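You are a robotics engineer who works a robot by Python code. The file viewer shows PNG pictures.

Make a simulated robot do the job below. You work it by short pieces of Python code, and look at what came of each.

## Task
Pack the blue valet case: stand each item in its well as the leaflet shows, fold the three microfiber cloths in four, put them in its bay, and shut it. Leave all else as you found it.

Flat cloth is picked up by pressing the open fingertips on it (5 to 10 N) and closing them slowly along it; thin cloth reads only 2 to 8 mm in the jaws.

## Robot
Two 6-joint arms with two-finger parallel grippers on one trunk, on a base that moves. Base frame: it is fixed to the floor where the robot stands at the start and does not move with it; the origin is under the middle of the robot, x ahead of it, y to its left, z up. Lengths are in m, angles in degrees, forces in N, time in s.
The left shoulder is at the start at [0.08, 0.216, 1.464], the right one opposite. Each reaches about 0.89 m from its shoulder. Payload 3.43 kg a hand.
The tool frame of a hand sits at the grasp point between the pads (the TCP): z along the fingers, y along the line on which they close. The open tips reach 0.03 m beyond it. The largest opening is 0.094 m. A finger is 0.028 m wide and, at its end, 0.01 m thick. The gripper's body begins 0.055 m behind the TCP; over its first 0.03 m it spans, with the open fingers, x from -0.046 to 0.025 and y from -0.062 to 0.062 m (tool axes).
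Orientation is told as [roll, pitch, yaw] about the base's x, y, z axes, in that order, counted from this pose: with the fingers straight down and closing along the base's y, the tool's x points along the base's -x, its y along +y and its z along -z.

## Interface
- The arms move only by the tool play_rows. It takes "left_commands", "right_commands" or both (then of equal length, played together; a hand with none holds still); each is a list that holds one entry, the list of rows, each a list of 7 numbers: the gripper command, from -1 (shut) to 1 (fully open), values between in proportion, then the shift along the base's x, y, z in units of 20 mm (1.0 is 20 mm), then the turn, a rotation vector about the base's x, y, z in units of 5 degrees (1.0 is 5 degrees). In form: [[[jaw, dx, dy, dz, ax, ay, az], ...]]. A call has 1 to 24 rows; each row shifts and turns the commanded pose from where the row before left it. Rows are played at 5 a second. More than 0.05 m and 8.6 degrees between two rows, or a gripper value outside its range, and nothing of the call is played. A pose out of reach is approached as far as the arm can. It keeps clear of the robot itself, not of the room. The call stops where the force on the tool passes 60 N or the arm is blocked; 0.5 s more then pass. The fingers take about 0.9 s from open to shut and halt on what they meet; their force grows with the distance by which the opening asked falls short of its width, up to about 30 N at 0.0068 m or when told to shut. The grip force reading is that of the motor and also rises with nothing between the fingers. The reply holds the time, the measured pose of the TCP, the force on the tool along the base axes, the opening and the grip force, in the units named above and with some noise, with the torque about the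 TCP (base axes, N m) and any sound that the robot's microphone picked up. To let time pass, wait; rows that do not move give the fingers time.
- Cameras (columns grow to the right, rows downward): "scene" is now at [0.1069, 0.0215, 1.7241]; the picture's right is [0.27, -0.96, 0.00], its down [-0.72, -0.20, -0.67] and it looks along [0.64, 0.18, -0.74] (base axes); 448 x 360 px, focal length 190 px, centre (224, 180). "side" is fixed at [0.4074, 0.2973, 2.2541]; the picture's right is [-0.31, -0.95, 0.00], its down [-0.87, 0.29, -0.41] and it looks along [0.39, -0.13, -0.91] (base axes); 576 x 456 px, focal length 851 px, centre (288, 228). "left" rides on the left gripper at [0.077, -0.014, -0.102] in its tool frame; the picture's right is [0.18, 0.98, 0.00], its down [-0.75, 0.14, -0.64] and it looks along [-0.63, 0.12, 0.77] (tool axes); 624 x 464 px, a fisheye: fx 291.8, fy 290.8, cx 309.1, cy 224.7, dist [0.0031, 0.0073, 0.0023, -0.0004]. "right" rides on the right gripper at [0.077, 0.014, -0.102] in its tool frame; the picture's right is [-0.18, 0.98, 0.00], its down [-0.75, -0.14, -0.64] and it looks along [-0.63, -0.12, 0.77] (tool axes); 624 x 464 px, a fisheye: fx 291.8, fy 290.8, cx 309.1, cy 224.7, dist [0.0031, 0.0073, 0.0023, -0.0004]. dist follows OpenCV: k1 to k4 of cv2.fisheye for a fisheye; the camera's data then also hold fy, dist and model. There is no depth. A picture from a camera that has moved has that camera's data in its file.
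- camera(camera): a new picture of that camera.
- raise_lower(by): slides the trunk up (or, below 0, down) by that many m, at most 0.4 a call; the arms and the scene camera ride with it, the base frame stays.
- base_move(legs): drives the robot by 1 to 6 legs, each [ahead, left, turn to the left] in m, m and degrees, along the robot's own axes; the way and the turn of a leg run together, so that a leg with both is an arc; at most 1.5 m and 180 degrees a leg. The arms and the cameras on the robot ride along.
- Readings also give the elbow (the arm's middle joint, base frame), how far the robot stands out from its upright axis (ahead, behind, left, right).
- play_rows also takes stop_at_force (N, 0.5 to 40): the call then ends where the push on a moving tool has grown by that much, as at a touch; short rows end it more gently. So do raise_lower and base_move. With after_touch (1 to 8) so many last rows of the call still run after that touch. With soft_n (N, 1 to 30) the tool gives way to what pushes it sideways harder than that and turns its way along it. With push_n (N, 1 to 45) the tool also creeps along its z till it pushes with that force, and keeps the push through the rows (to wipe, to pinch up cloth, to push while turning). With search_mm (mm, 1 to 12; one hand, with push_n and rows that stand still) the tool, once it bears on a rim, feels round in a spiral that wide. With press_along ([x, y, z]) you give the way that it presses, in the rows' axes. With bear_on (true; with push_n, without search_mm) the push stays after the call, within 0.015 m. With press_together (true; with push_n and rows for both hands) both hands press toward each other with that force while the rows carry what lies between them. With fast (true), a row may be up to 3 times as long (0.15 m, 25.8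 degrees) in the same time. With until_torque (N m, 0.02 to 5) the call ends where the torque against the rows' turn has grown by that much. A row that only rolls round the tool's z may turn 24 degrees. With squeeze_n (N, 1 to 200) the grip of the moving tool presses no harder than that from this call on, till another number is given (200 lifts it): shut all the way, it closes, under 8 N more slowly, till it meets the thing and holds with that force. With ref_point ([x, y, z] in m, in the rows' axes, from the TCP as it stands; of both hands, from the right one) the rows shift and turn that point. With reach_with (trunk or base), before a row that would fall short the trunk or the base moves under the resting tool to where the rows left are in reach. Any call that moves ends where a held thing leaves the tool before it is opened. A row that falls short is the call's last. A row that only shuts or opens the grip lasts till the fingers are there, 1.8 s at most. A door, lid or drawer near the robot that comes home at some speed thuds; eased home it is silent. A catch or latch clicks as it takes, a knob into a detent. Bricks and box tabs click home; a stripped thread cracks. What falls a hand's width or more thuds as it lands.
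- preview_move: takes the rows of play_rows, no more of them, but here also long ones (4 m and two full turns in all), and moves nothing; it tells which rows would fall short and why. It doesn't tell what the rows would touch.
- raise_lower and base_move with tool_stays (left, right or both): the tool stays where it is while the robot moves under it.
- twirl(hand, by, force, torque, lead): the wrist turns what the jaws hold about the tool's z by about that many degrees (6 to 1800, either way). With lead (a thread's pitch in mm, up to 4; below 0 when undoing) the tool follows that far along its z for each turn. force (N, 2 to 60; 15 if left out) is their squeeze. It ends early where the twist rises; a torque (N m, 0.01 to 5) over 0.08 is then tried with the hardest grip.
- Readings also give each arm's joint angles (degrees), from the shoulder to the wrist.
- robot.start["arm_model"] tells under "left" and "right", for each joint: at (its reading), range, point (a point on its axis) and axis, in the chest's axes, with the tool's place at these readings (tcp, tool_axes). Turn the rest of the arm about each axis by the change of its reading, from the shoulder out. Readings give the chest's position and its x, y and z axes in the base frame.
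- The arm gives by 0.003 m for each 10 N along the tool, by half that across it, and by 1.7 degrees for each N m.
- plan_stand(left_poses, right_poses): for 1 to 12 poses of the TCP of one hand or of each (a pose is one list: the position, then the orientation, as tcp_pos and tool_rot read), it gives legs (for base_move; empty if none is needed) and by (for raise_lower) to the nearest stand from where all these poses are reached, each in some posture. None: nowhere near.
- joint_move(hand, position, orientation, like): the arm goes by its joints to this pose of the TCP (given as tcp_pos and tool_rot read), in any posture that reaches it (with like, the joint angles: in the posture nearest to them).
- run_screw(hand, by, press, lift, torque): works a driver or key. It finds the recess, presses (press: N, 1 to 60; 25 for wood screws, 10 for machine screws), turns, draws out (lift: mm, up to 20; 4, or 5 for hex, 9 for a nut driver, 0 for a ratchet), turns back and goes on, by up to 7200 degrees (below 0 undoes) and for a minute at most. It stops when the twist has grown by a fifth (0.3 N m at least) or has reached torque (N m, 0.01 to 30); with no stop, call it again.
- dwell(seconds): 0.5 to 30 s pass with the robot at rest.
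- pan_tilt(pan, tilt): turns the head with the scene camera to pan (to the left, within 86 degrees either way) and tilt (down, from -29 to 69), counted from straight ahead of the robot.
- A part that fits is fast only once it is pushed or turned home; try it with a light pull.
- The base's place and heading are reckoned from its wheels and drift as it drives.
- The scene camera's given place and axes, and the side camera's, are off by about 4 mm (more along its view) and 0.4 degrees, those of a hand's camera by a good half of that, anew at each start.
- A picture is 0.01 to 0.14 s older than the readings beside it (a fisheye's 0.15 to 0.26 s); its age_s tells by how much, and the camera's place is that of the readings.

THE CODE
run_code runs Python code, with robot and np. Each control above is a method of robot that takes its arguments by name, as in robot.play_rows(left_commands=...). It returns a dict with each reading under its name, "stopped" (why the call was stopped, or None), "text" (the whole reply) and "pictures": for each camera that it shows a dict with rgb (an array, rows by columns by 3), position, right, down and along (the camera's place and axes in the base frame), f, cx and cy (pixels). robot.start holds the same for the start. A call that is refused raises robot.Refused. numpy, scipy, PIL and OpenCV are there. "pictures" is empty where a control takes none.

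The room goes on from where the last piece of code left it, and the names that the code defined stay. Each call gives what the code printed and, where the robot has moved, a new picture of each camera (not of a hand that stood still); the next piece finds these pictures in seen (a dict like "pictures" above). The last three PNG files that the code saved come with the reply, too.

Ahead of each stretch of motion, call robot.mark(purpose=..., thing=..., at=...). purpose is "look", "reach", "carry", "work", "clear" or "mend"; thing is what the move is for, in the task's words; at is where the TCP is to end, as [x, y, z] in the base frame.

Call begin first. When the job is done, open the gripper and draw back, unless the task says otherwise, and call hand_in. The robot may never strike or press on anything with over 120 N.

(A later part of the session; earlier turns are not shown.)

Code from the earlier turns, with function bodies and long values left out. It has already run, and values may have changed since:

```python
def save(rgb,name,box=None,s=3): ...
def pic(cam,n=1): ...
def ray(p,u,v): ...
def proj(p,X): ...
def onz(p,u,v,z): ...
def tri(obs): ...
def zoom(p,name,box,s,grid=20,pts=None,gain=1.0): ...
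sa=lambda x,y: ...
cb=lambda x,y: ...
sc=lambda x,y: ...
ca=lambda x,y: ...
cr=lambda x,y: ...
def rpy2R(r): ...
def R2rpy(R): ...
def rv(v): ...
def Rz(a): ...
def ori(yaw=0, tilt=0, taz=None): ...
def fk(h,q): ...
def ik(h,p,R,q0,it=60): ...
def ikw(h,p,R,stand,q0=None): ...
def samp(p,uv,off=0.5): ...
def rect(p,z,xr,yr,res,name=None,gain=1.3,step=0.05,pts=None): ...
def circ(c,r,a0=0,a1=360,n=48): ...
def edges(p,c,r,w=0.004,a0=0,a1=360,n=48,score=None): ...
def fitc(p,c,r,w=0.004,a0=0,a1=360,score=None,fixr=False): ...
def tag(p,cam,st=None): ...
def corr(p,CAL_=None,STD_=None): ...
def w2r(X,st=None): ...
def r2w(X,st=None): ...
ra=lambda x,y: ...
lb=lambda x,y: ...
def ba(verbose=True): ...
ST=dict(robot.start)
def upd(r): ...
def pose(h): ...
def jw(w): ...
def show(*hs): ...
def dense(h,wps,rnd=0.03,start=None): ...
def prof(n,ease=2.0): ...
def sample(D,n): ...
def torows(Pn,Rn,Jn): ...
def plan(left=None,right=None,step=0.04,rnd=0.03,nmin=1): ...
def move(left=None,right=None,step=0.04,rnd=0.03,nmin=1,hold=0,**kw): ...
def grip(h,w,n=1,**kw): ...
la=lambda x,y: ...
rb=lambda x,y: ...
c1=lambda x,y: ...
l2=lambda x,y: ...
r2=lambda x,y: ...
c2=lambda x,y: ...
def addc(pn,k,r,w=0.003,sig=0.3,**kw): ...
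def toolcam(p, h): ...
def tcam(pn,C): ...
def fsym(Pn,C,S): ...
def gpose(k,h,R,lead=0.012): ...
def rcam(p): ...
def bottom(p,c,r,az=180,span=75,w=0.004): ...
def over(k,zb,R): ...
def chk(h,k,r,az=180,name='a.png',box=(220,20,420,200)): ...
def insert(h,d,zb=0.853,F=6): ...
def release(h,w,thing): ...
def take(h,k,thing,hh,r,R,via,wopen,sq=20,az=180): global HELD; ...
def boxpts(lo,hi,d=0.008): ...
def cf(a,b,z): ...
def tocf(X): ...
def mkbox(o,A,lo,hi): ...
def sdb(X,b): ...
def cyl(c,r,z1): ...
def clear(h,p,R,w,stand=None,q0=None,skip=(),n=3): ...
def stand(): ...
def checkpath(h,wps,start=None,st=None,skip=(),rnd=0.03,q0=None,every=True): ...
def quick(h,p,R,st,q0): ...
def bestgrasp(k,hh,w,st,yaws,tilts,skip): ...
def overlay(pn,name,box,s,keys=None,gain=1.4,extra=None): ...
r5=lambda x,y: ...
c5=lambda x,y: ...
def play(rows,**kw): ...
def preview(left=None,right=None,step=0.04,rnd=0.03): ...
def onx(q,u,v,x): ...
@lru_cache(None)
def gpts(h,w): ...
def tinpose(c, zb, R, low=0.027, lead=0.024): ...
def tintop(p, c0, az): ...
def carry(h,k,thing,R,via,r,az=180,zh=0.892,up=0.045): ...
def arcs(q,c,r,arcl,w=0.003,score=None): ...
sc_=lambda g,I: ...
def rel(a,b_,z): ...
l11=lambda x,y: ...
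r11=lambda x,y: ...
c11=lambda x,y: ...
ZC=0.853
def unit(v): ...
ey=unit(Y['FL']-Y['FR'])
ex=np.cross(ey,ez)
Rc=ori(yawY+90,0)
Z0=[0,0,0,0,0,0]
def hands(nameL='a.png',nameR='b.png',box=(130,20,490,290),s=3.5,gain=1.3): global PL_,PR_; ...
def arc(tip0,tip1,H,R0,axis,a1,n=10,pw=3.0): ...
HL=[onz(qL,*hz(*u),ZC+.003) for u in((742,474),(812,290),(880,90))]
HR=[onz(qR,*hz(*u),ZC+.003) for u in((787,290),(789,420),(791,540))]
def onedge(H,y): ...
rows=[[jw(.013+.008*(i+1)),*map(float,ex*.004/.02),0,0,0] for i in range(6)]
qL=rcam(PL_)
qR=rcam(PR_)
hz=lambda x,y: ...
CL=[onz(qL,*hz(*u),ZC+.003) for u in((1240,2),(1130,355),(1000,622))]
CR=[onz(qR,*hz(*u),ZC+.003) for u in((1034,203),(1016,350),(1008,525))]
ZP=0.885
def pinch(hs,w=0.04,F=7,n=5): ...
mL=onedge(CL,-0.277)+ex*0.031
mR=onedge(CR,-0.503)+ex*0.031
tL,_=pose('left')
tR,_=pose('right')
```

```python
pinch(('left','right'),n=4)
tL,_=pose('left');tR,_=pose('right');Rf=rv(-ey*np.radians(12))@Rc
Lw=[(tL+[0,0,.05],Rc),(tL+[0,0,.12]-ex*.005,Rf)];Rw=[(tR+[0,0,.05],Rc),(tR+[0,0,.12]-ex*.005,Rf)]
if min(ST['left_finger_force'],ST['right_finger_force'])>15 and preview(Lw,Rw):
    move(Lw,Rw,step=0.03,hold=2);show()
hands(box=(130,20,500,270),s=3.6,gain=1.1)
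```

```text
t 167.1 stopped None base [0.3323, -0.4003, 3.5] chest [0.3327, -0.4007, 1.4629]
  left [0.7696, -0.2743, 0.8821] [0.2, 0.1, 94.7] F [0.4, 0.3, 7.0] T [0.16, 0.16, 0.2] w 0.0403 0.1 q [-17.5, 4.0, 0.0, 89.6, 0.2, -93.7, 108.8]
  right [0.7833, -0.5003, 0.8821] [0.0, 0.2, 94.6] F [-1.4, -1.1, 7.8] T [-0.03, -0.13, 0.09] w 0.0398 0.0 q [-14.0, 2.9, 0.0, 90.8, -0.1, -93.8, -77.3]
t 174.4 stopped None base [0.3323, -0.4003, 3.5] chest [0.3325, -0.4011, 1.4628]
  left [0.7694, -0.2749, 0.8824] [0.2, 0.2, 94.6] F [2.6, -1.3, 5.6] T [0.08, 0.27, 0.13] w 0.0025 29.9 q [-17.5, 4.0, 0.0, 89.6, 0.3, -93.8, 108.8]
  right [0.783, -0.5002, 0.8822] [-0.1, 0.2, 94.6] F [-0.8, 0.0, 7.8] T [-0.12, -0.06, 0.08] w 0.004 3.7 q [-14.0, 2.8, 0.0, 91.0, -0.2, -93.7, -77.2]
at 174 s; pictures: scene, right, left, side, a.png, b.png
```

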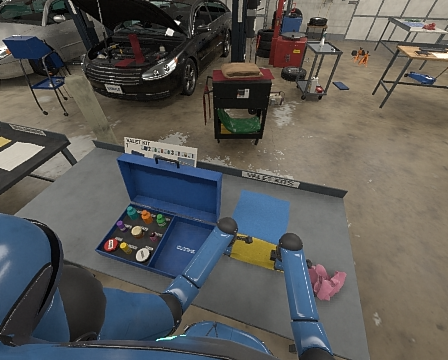

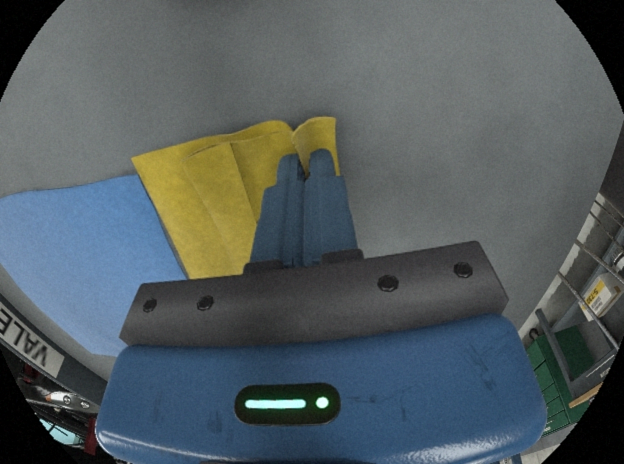

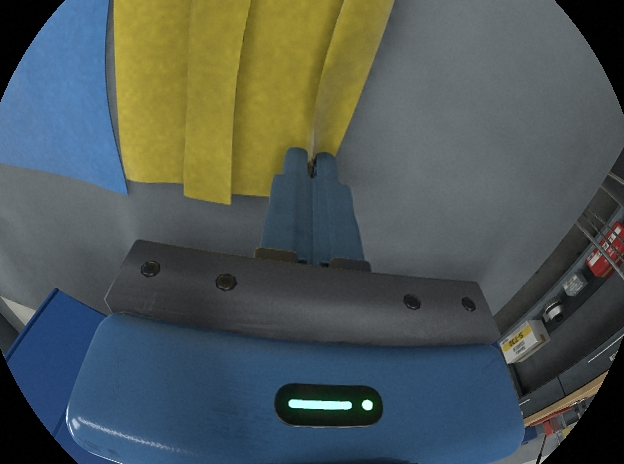

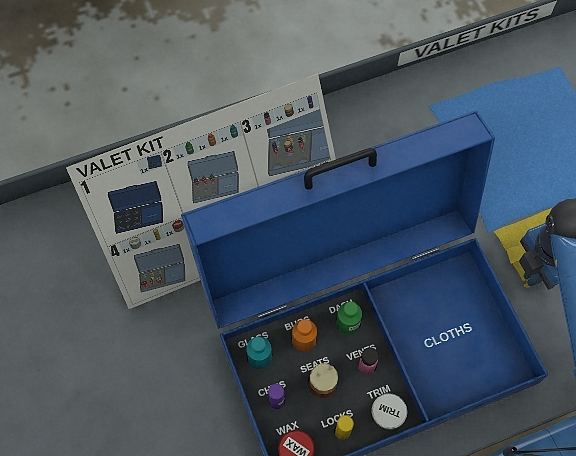

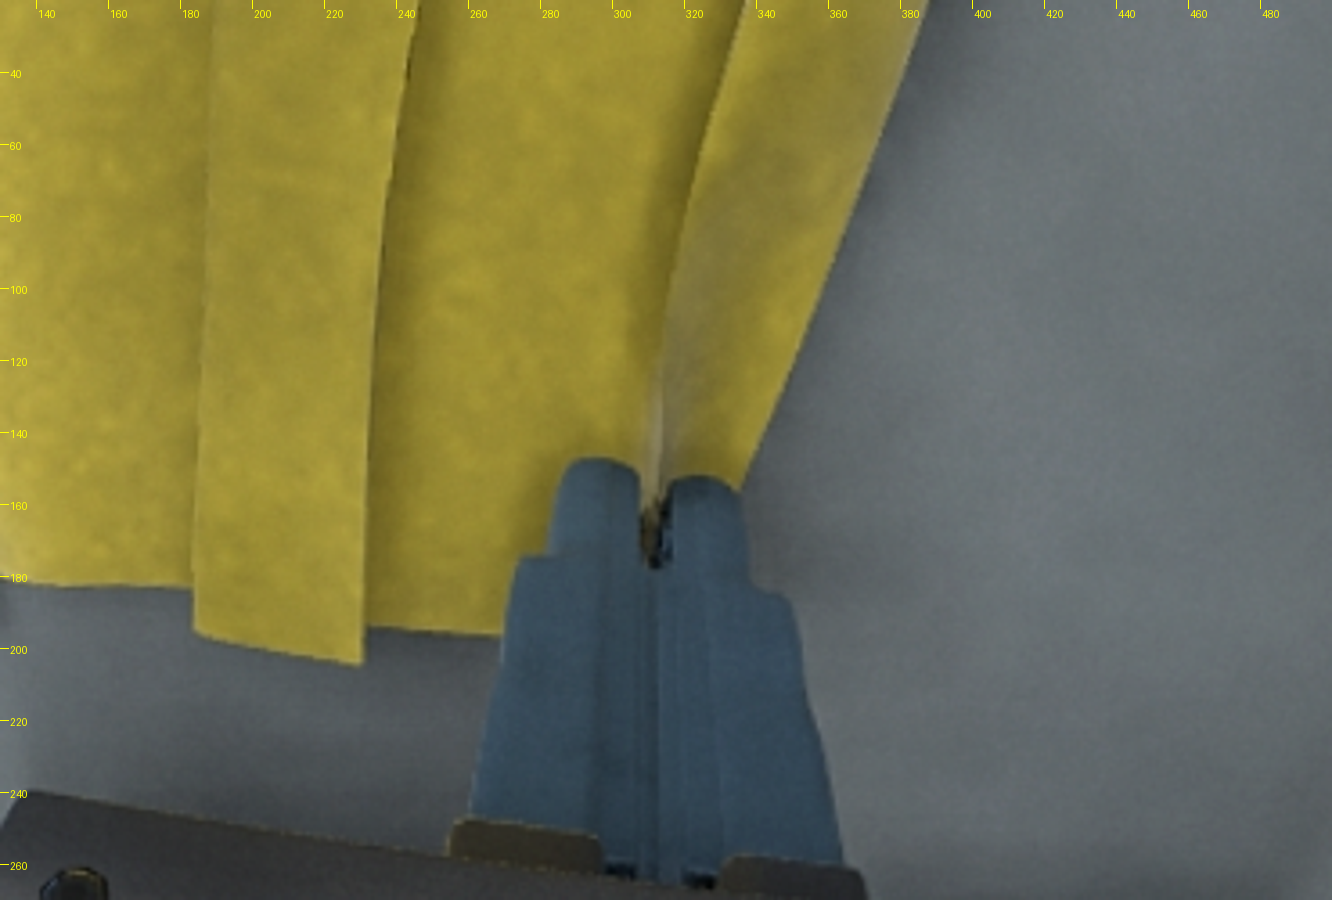

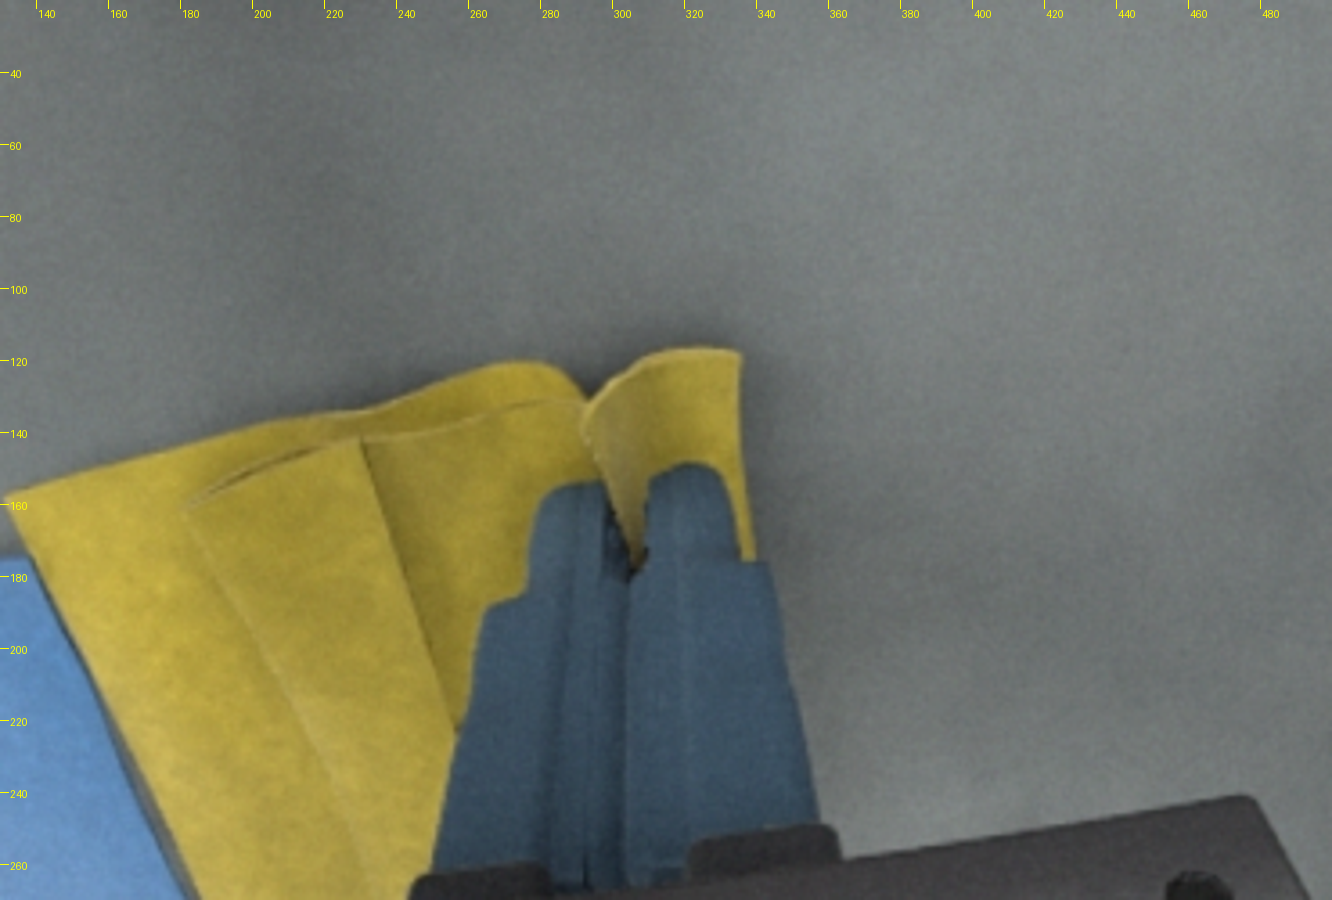

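```python
r=play({'right':[[jw(0.012)]+Z0,[-1]+Z0]});show('right')
tL0,_=pose('left');tR0,_=pose('right');Rf=rv(-ey*np.radians(8))@Rc
Lw=[(tL0+[0,0,.045]+ex*.012,Rc),(tL0+[0,0,.092]+ex*.035,Rf)];Rw=[(tR0+[0,0,.045]+ex*.012,Rc),(tR0+[0,0,.092]+ex*.035,Rf)]
if min(ST['left_finger_force'],ST['right_finger_force'])>15 and preview(Lw,Rw):
    move(Lw,Rw,step=0.025,hold=2);show()
hands(box=(130,0,500,250),s=3.6,gain=1.1)
```

```text
t 181.3 stopped None base [0.3323, -0.4003, 3.5] chest [0.3333, -0.4011, 1.4628]
  right [0.7835, -0.5005, 0.8828] [-0.2, 0.1, 94.6] F [-0.6, -0.5, 0.6] T [0.04, -0.08, -0.04] w 0.0022 29.8 q [-14.0, 2.8, 0.0, 91.2, -0.2, -93.8, -77.3]
every row is in reach
t 183.1 stopped None base [0.3323, -0.4003, 3.5] chest [0.3343, -0.4007, 1.4628]
  left [0.8044, -0.2713, 0.9712] [-7.7, -0.4, 94.5] F [1.0, -0.9, -2.4] T [0.19, 0.37, 0.03] w 0.0025 30.1 q [-17.4, 6.0, 0.0, 102.9, -2.9, -101.8, 107.8]
  right [0.8184, -0.4976, 0.9715] [-7.6, -0.2, 94.7] F [-1.2, -1.8, -1.8] T [0.16, -0.22, 0.05] w 0.0022 30.1 q [-13.6, 5.1, 0.0, 104.1, -1.5, -101.8, -78.2]
at 183 s; pictures: scene, right, left, side, a.png, b.png
```

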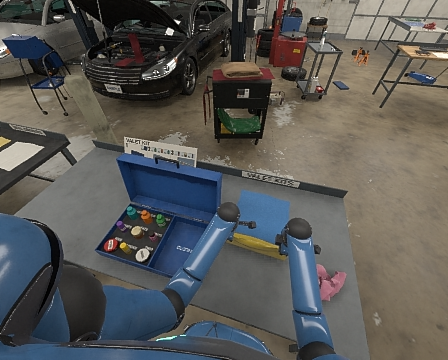

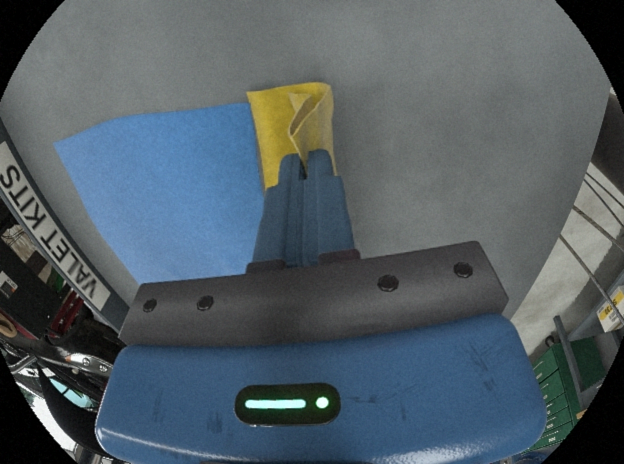

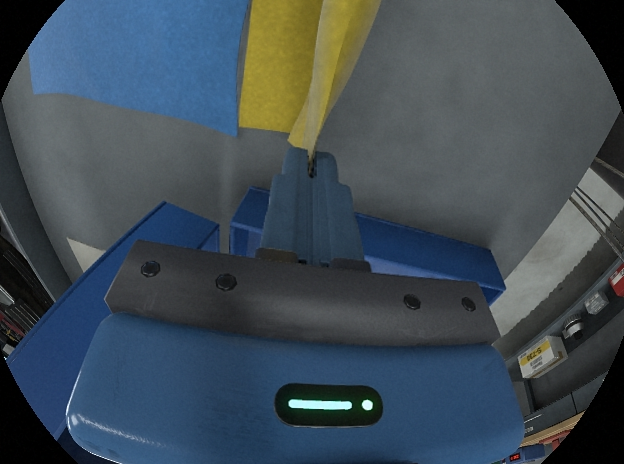

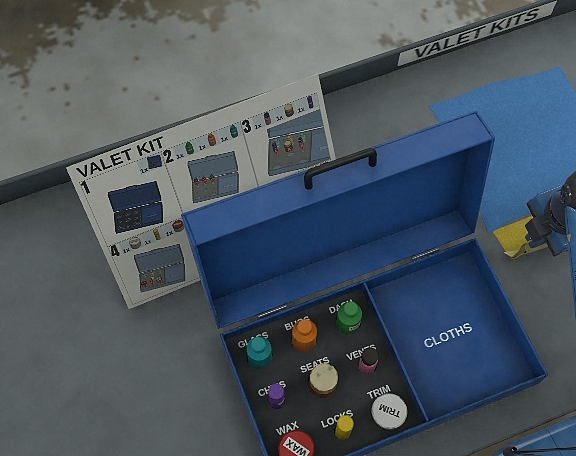

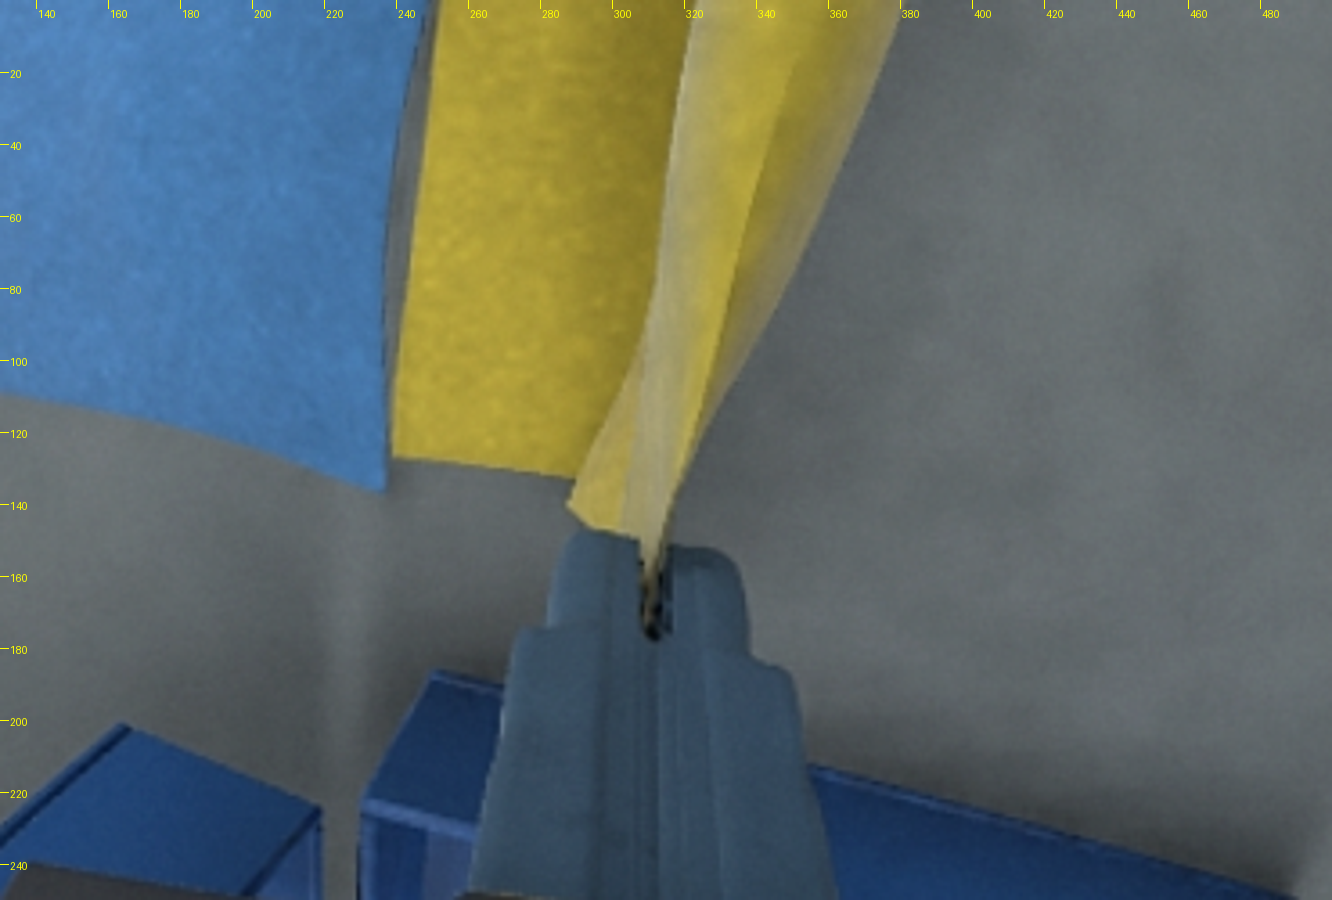

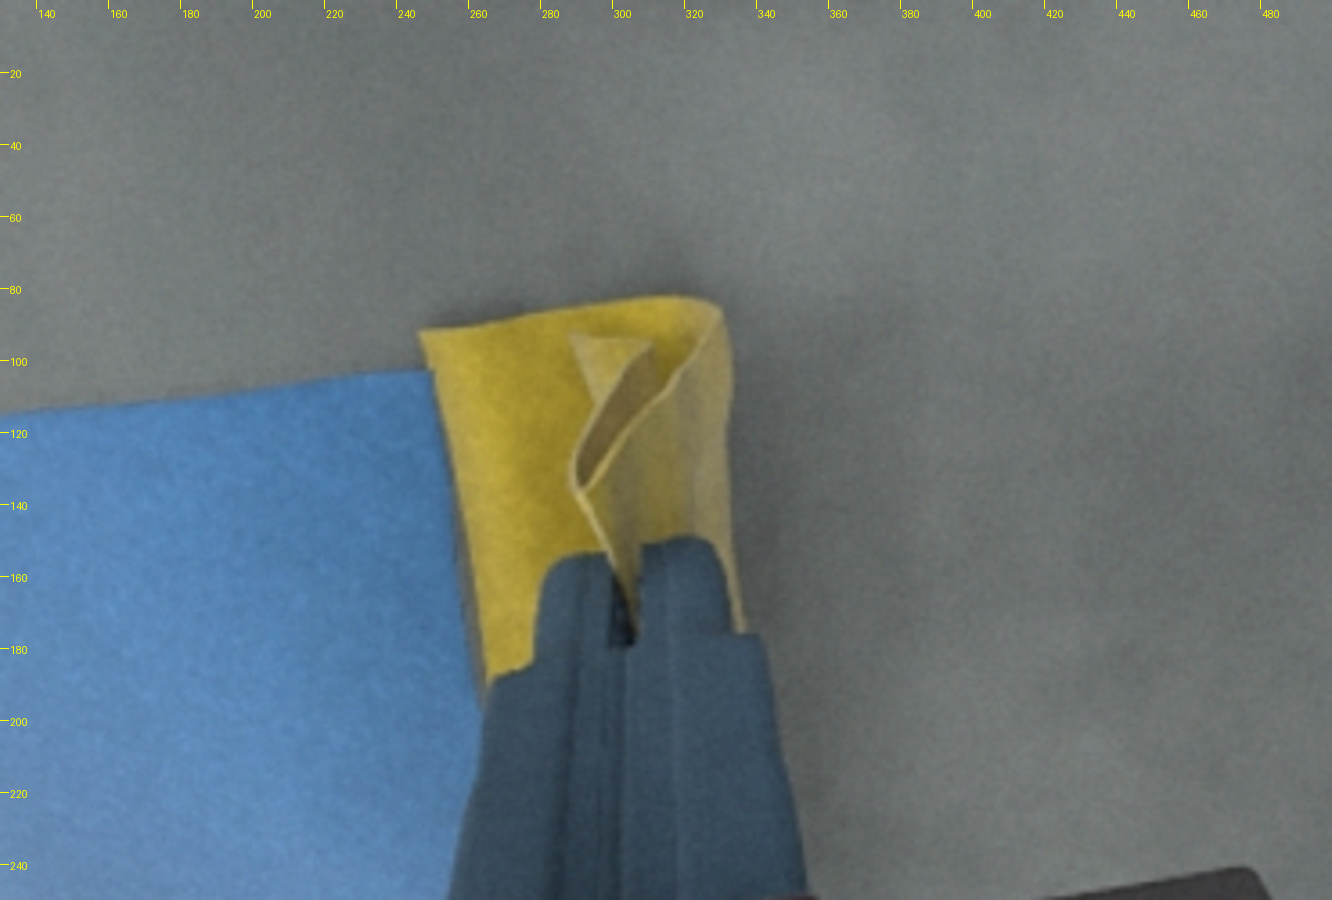

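```python
show('left','right')
hands()
ps=pic('side',3)
rect(ps,0.853,(0.5,1.2),(-0.85,-0.15),0.001,'c.png')
```

```text
t 183.1 stopped None base [0.3323, -0.4003, 3.5] chest [0.3343, -0.4007, 1.4628]
  left [0.8044, -0.2713, 0.9712] [-7.7, -0.4, 94.5] F [1.0, -0.9, -2.4] T [0.19, 0.37, 0.03] w 0.0025 30.1 q [-17.4, 6.0, 0.0, 102.9, -2.9, -101.8, 107.8]
  right [0.8184, -0.4976, 0.9715] [-7.6, -0.2, 94.7] F [-1.2, -1.8, -1.8] T [0.16, -0.22, 0.05] w 0.0022 30.1 q [-13.6, 5.1, 0.0, 104.1, -1.5, -101.8, -78.2]
at 183 s; pictures: a.png, b.png, c.png
```

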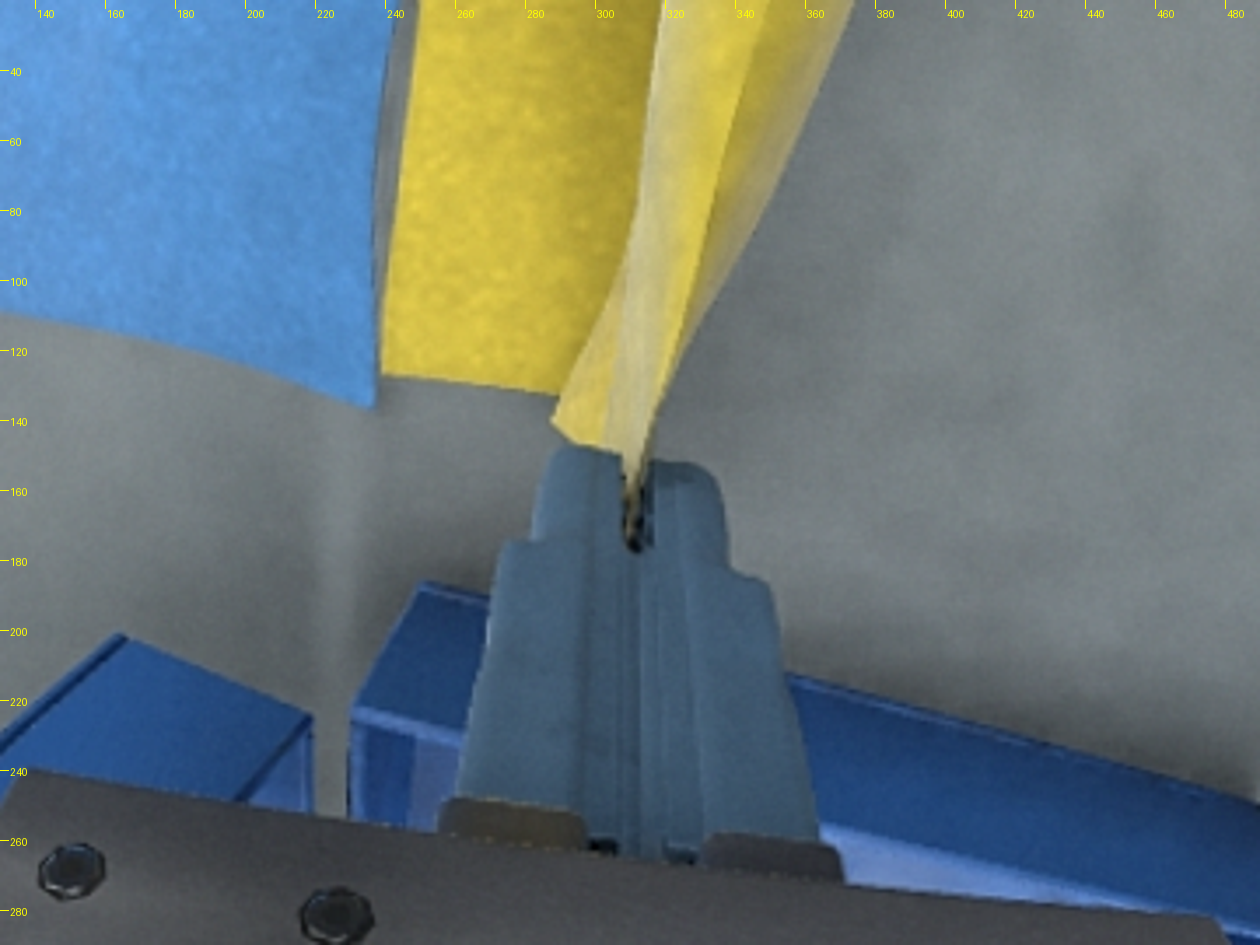

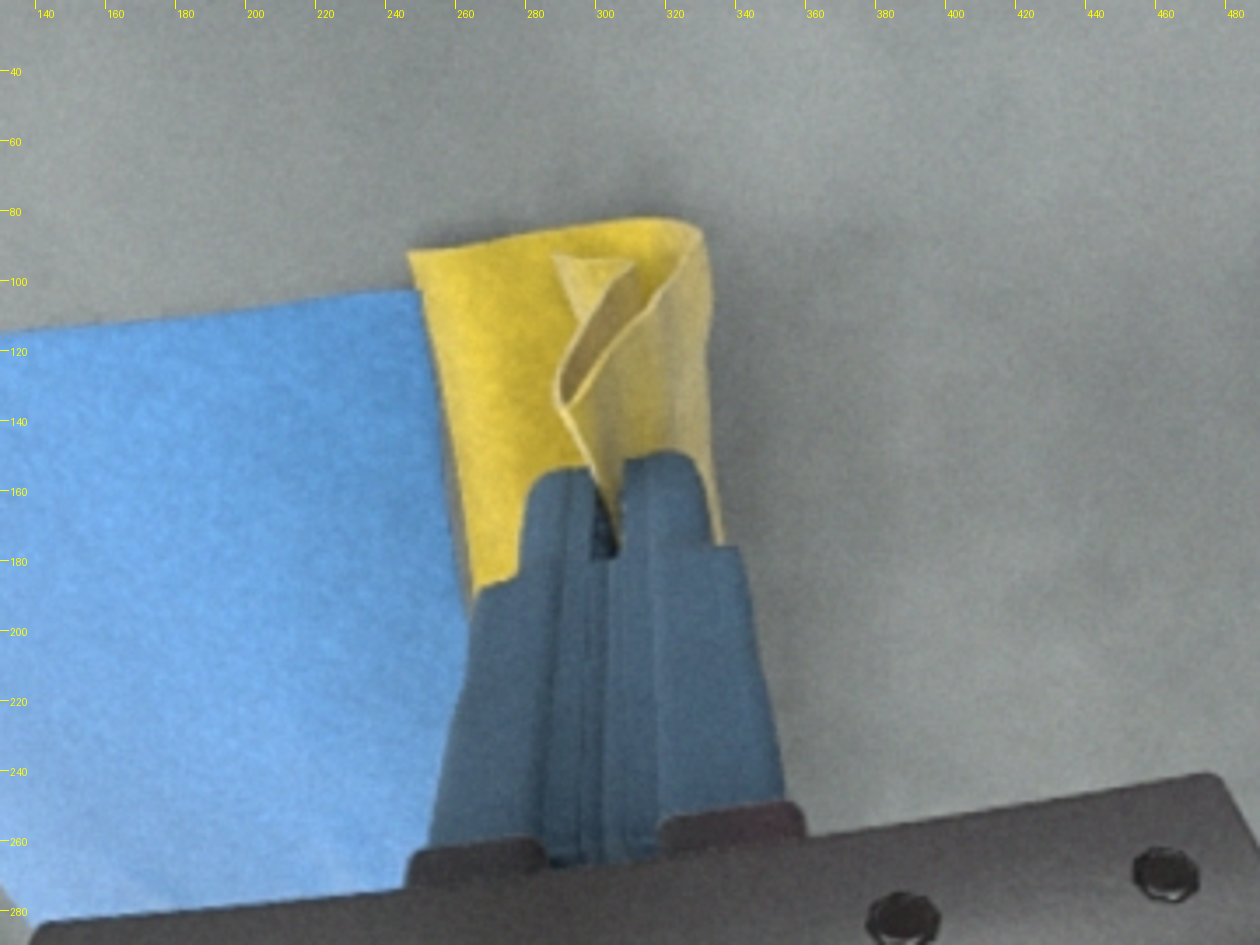

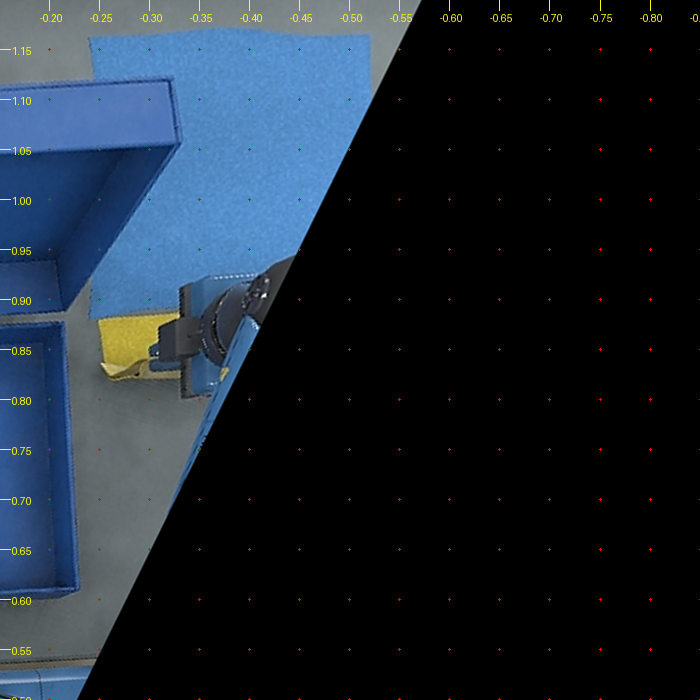

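```python
zoom(PL_,'a.png',(0,0,624,464),2,grid=50,gain=1.2)
zoom(PR_,'b.png',(220,50,400,220),7,grid=10,gain=1.2)
sc=pic('scene',3)
zoom(sc,'c.png',(150,60,448,300),4.5,gain=1.2)
```

```text
at 183 s; pictures: a.png, b.png, c.png
```

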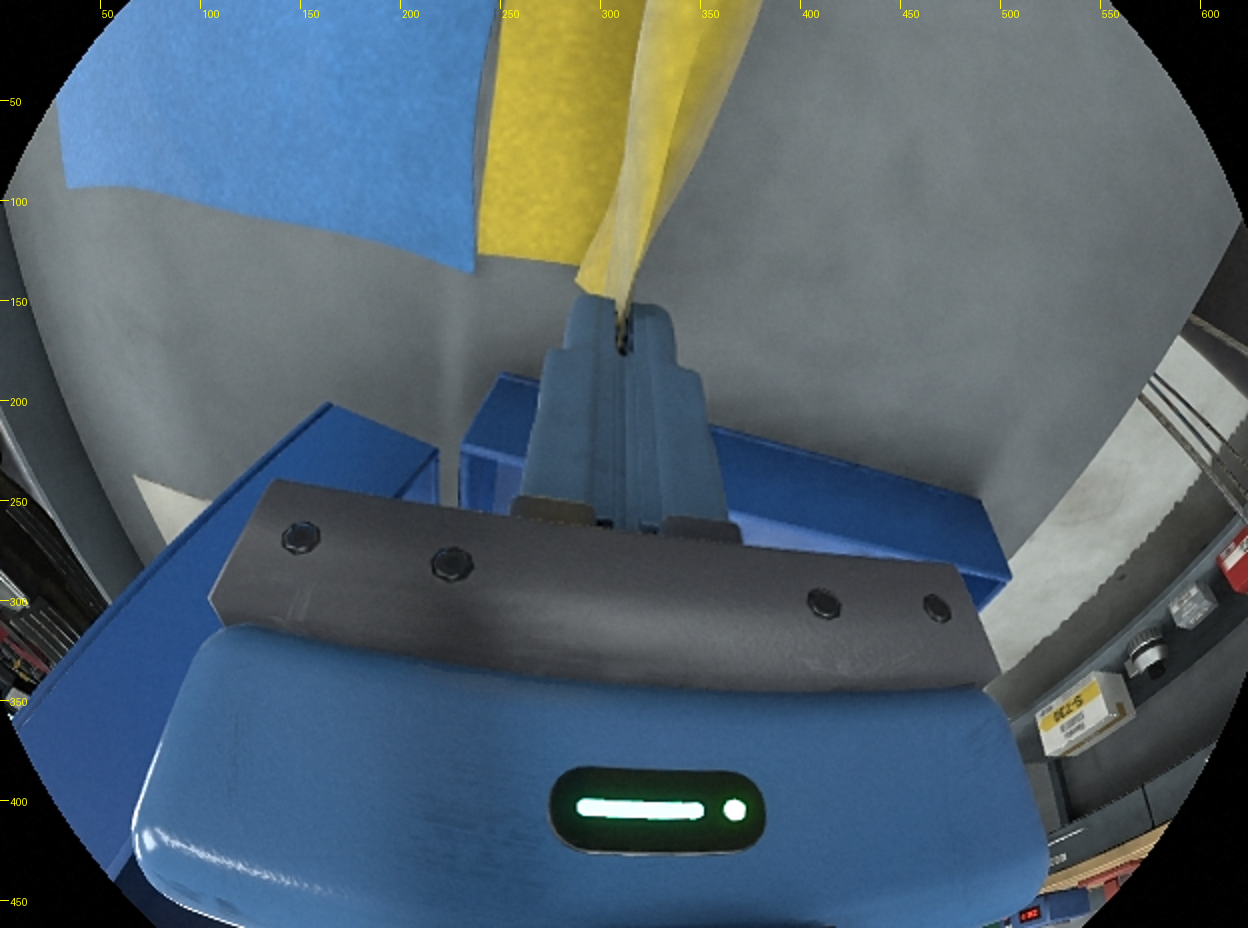

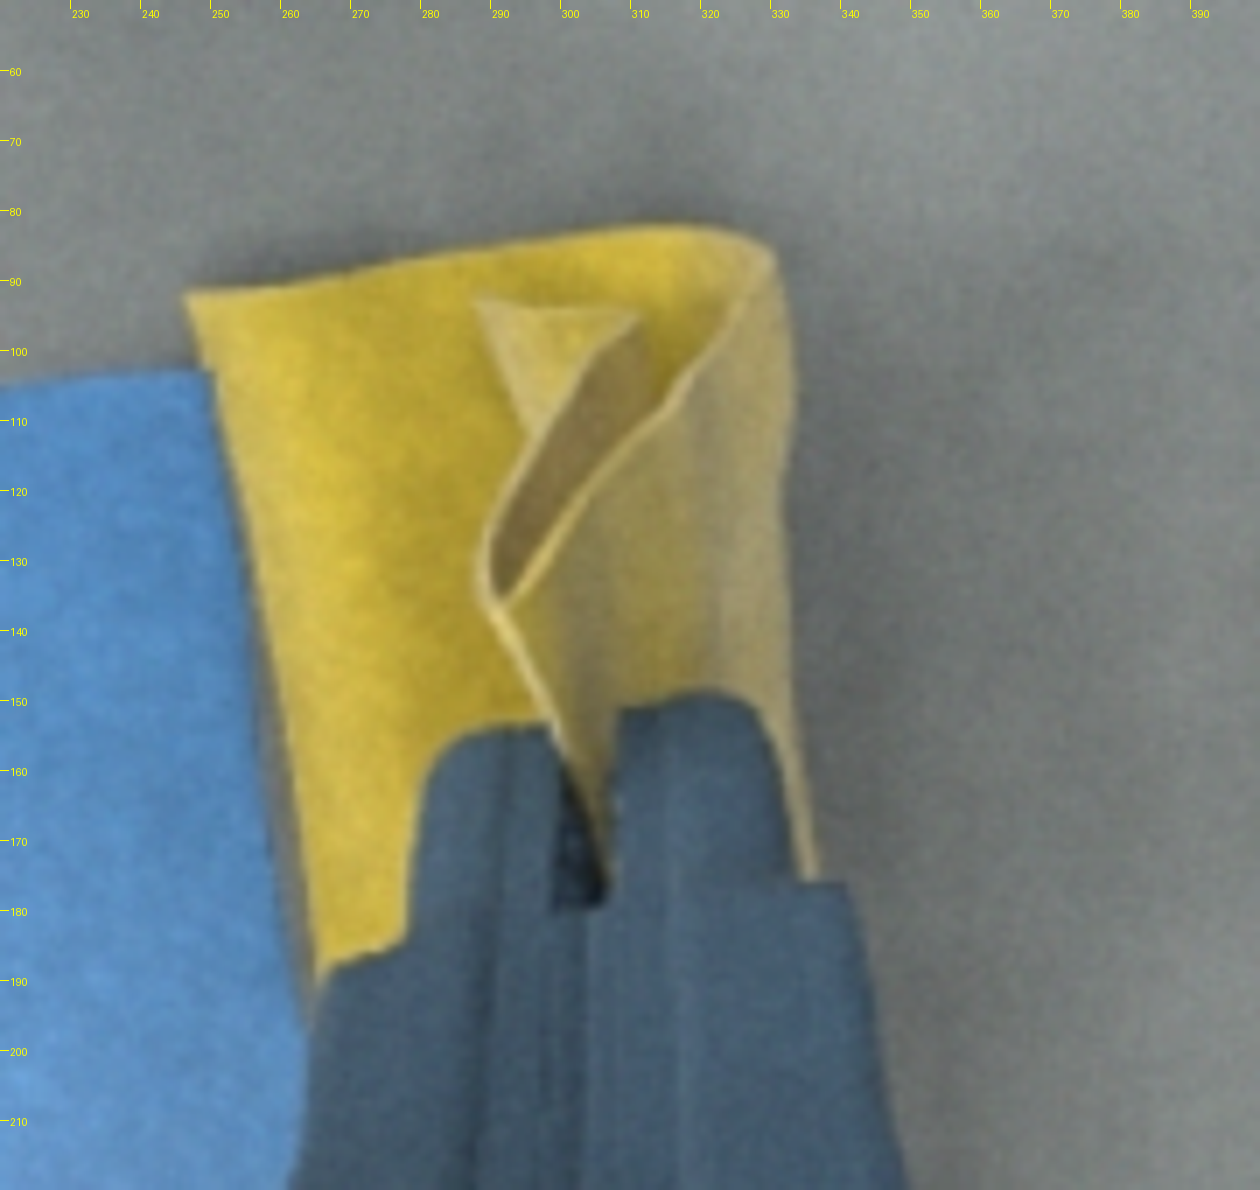

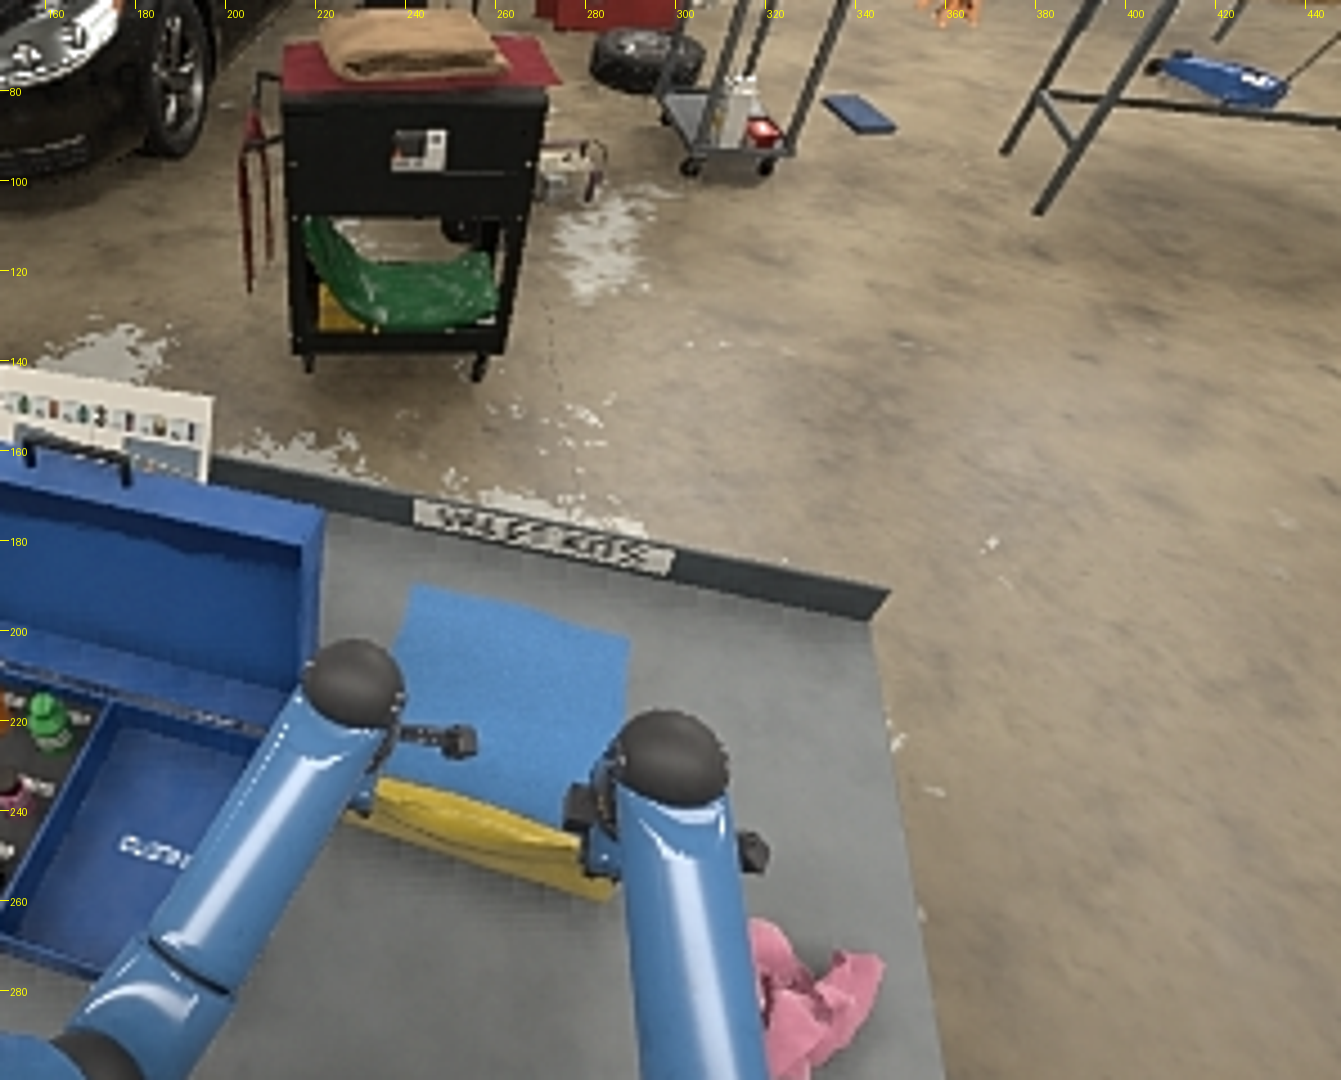

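```python
p=corr(PR_)
c0=onz(p,246,92,0.853);print('far corner',c0, 'cam',p['position'])
def onpl(p,u,v,P0,n):
    d=ray(p,u,v);return p['position']+d*((P0-p['position'])@n)/(d@n)
for off in (0,0.004,0.008):
  print(off)
  pts=[(246,92),(285,85),(317,82),(330,87),(322,99),(315,109),(304,119),(292,136),(289,128),(296,112),(305,100),(311,95),(297,94),(287,92)]
  Q=np.array([onpl(p,u,v,c0+ey*off,ey) for u,v in pts]);s=np.r_[0,np.cumsum(np.linalg.norm(np.diff(Q,axis=0),axis=1))]
  for q,ss,uv in zip(Q,s,pts):print(uv,q.round(4),round(ss,3))
print(tL0,tR0,ex,ey)
pl=corr(PL_);print(onz(pl,239,127,0.853),onz(pl,237,136,0.853))
```

```text
far corner [ 0.8806 -0.5248  0.853 ] cam [ 0.7961 -0.5777  1.0725]
0
(246, 92) [ 0.8806 -0.5248  0.853 ] 0.0
(285, 85) [ 0.8477 -0.5275  0.8556] 0.033
(317, 82) [ 0.8225 -0.5295  0.8628] 0.059
(330, 87) [ 0.8118 -0.5304  0.8836] 0.083
(322, 99) [ 0.8146 -0.5302  0.9104] 0.11
(315, 109) [ 0.8167 -0.53    0.9279] 0.127
(304, 119) [ 0.8205 -0.5297  0.9414] 0.141
(292, 136) [ 0.8228 -0.5295  0.9611] 0.161
(289, 128) [ 0.8261 -0.5293  0.951 ] 0.172
(296, 112) [ 0.8267 -0.5292  0.9285] 0.194
(305, 100) [ 0.8249 -0.5294  0.9076] 0.215
(311, 95) [ 0.8225 -0.5295  0.898 ] 0.225
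(297, 94) [ 0.8326 -0.5287  0.8902] 0.238
(287, 92) [ 0.8413 -0.528   0.88  ] 0.251
0.004
(246, 92) [ 0.8879 -0.5202  0.8339] 0.0
(285, 85) [ 0.8522 -0.5231  0.8366] 0.036
(317, 82) [ 0.8248 -0.5253  0.8445] 0.065
(330, 87) [ 0.8132 -0.5263  0.8672] 0.09
(322, 99) [ 0.8163 -0.526   0.8963] 0.119
(315, 109) [ 0.8185 -0.5259  0.9152] 0.138
(304, 119) [ 0.8227 -0.5255  0.93  ] 0.154
(292, 136) [ 0.8252 -0.5253  0.9513] 0.175
(289, 128) [ 0.8287 -0.525   0.9404] 0.187
(296, 112) [ 0.8293 -0.525   0.916 ] 0.211
(305, 100) [ 0.8274 -0.5251  0.8933] 0.234
(311, 95) [ 0.8248 -0.5253  0.8828] 0.245
(297, 94) [ 0.8358 -0.5245  0.8743] 0.259
(287, 92) [ 0.8452 -0.5237  0.8632] 0.273
0.008
(246, 92) [ 0.8953 -0.5156  0.8147] 0.0
(285, 85) [ 0.8567 -0.5187  0.8177] 0.039
(317, 82) [ 0.8271 -0.5211  0.8262] 0.07
(330, 87) [ 0.8145 -0.5222  0.8507] 0.097
(322, 99) [ 0.8179 -0.5219  0.8822] 0.129
(315, 109) [ 0.8203 -0.5217  0.9026] 0.149
(304, 119) [ 0.8248 -0.5213  0.9186] 0.166
(292, 136) [ 0.8275 -0.5211  0.9416] 0.189
(289, 128) [ 0.8313 -0.5208  0.9298] 0.202
(296, 112) [ 0.832  -0.5208  0.9034] 0.228
(305, 100) [ 0.8299 -0.5209  0.8789] 0.253
(311, 95) [ 0.8271 -0.5211  0.8676] 0.264
(297, 94) [ 0.8389 -0.5202  0.8584] 0.279
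(287, 92) [ 0.8491 -0.5194  0.8464] 0.295
[ 0.7696 -0.2748  0.8823] [ 0.7835 -0.5005  0.8828] [ 0.9967  0.0808 -0.    ] [-0.0808  0.9967  0.    ]
[ 0.873  -0.2466  0.853 ] [ 0.8735 -0.2378  0.853 ]
at 183 s; pictures: none, as the robot has not moved
```

```python
tl,Rl=pose('left');tr,Rr=pose('right')
def wp(t0,far):
    y0=t0[1];out=[]
    for dx,z,tilt in [(-0.034,0.937,8),(-0.038,0.915,8),(-0.066,0.898,7),(-0.098,0.875,4),(-0.109,0.860,1),(-0.110,0.8532,0)]:
        R=ori(94.6,tilt,4.6);x=far+dx;tip=np.array([x,y0+(x-t0[0])*0.06,z]);out.append((tip-R[:,2]*.03,R,-1))
    return out
WL=wp(tl,0.873);WR=wp(tr,0.882)
print(Rf.round(3),ori(94.6,8,4.6).round(3))
print([w[0].round(3) for w in WL])
if preview(WL,WR,step=0.016,rnd=0.012):
    robot.mark(purpose='mend',thing='yellow microfiber cloth',at=list(WL[-1][0]))
    r=move(WL,WR,step=0.016,rnd=0.012);show('left','right');hands()
```

```text
[[ 0.081 -0.987  0.139]
 [-0.997 -0.08   0.011]
 [-0.    -0.139 -0.99 ]] [[ 0.08  -0.987  0.139]
 [-0.997 -0.079  0.011]
 [-0.    -0.139 -0.99 ]]
[array([ 0.835, -0.27 ,  0.967]), array([ 0.831, -0.27 ,  0.945]), array([ 0.803, -0.271,  0.928]), array([ 0.773, -0.273,  0.905]), array([ 0.763, -0.274,  0.89 ]), array([ 0.763, -0.274,  0.883])]
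every row is in reach
t 185.8 stopped None base [0.3324, -0.4003, 3.5] chest [0.3336, -0.4003, 1.4629]
  left [0.7623, -0.2735, 0.8832] [-0.4, 0.4, 94.5] F [-0.5, 1.3, 1.0] T [-0.11, 0.02, -0.04] w 0.0025 30.2 q [-17.7, 2.3, 0.0, 91.8, 0.2, -93.6, 108.9]
  right [0.772, -0.5006, 0.8844] [-0.2, -0.1, 94.6] F [-0.8, -0.8, 4.4] T [0.12, -0.21, 0.14] w 0.0022 29.8 q [-14.3, 0.9, 0.0, 93.6, 0.0, -94.3, -76.9]
at 186 s; pictures: scene, right, left, side, a.png, b.png
```

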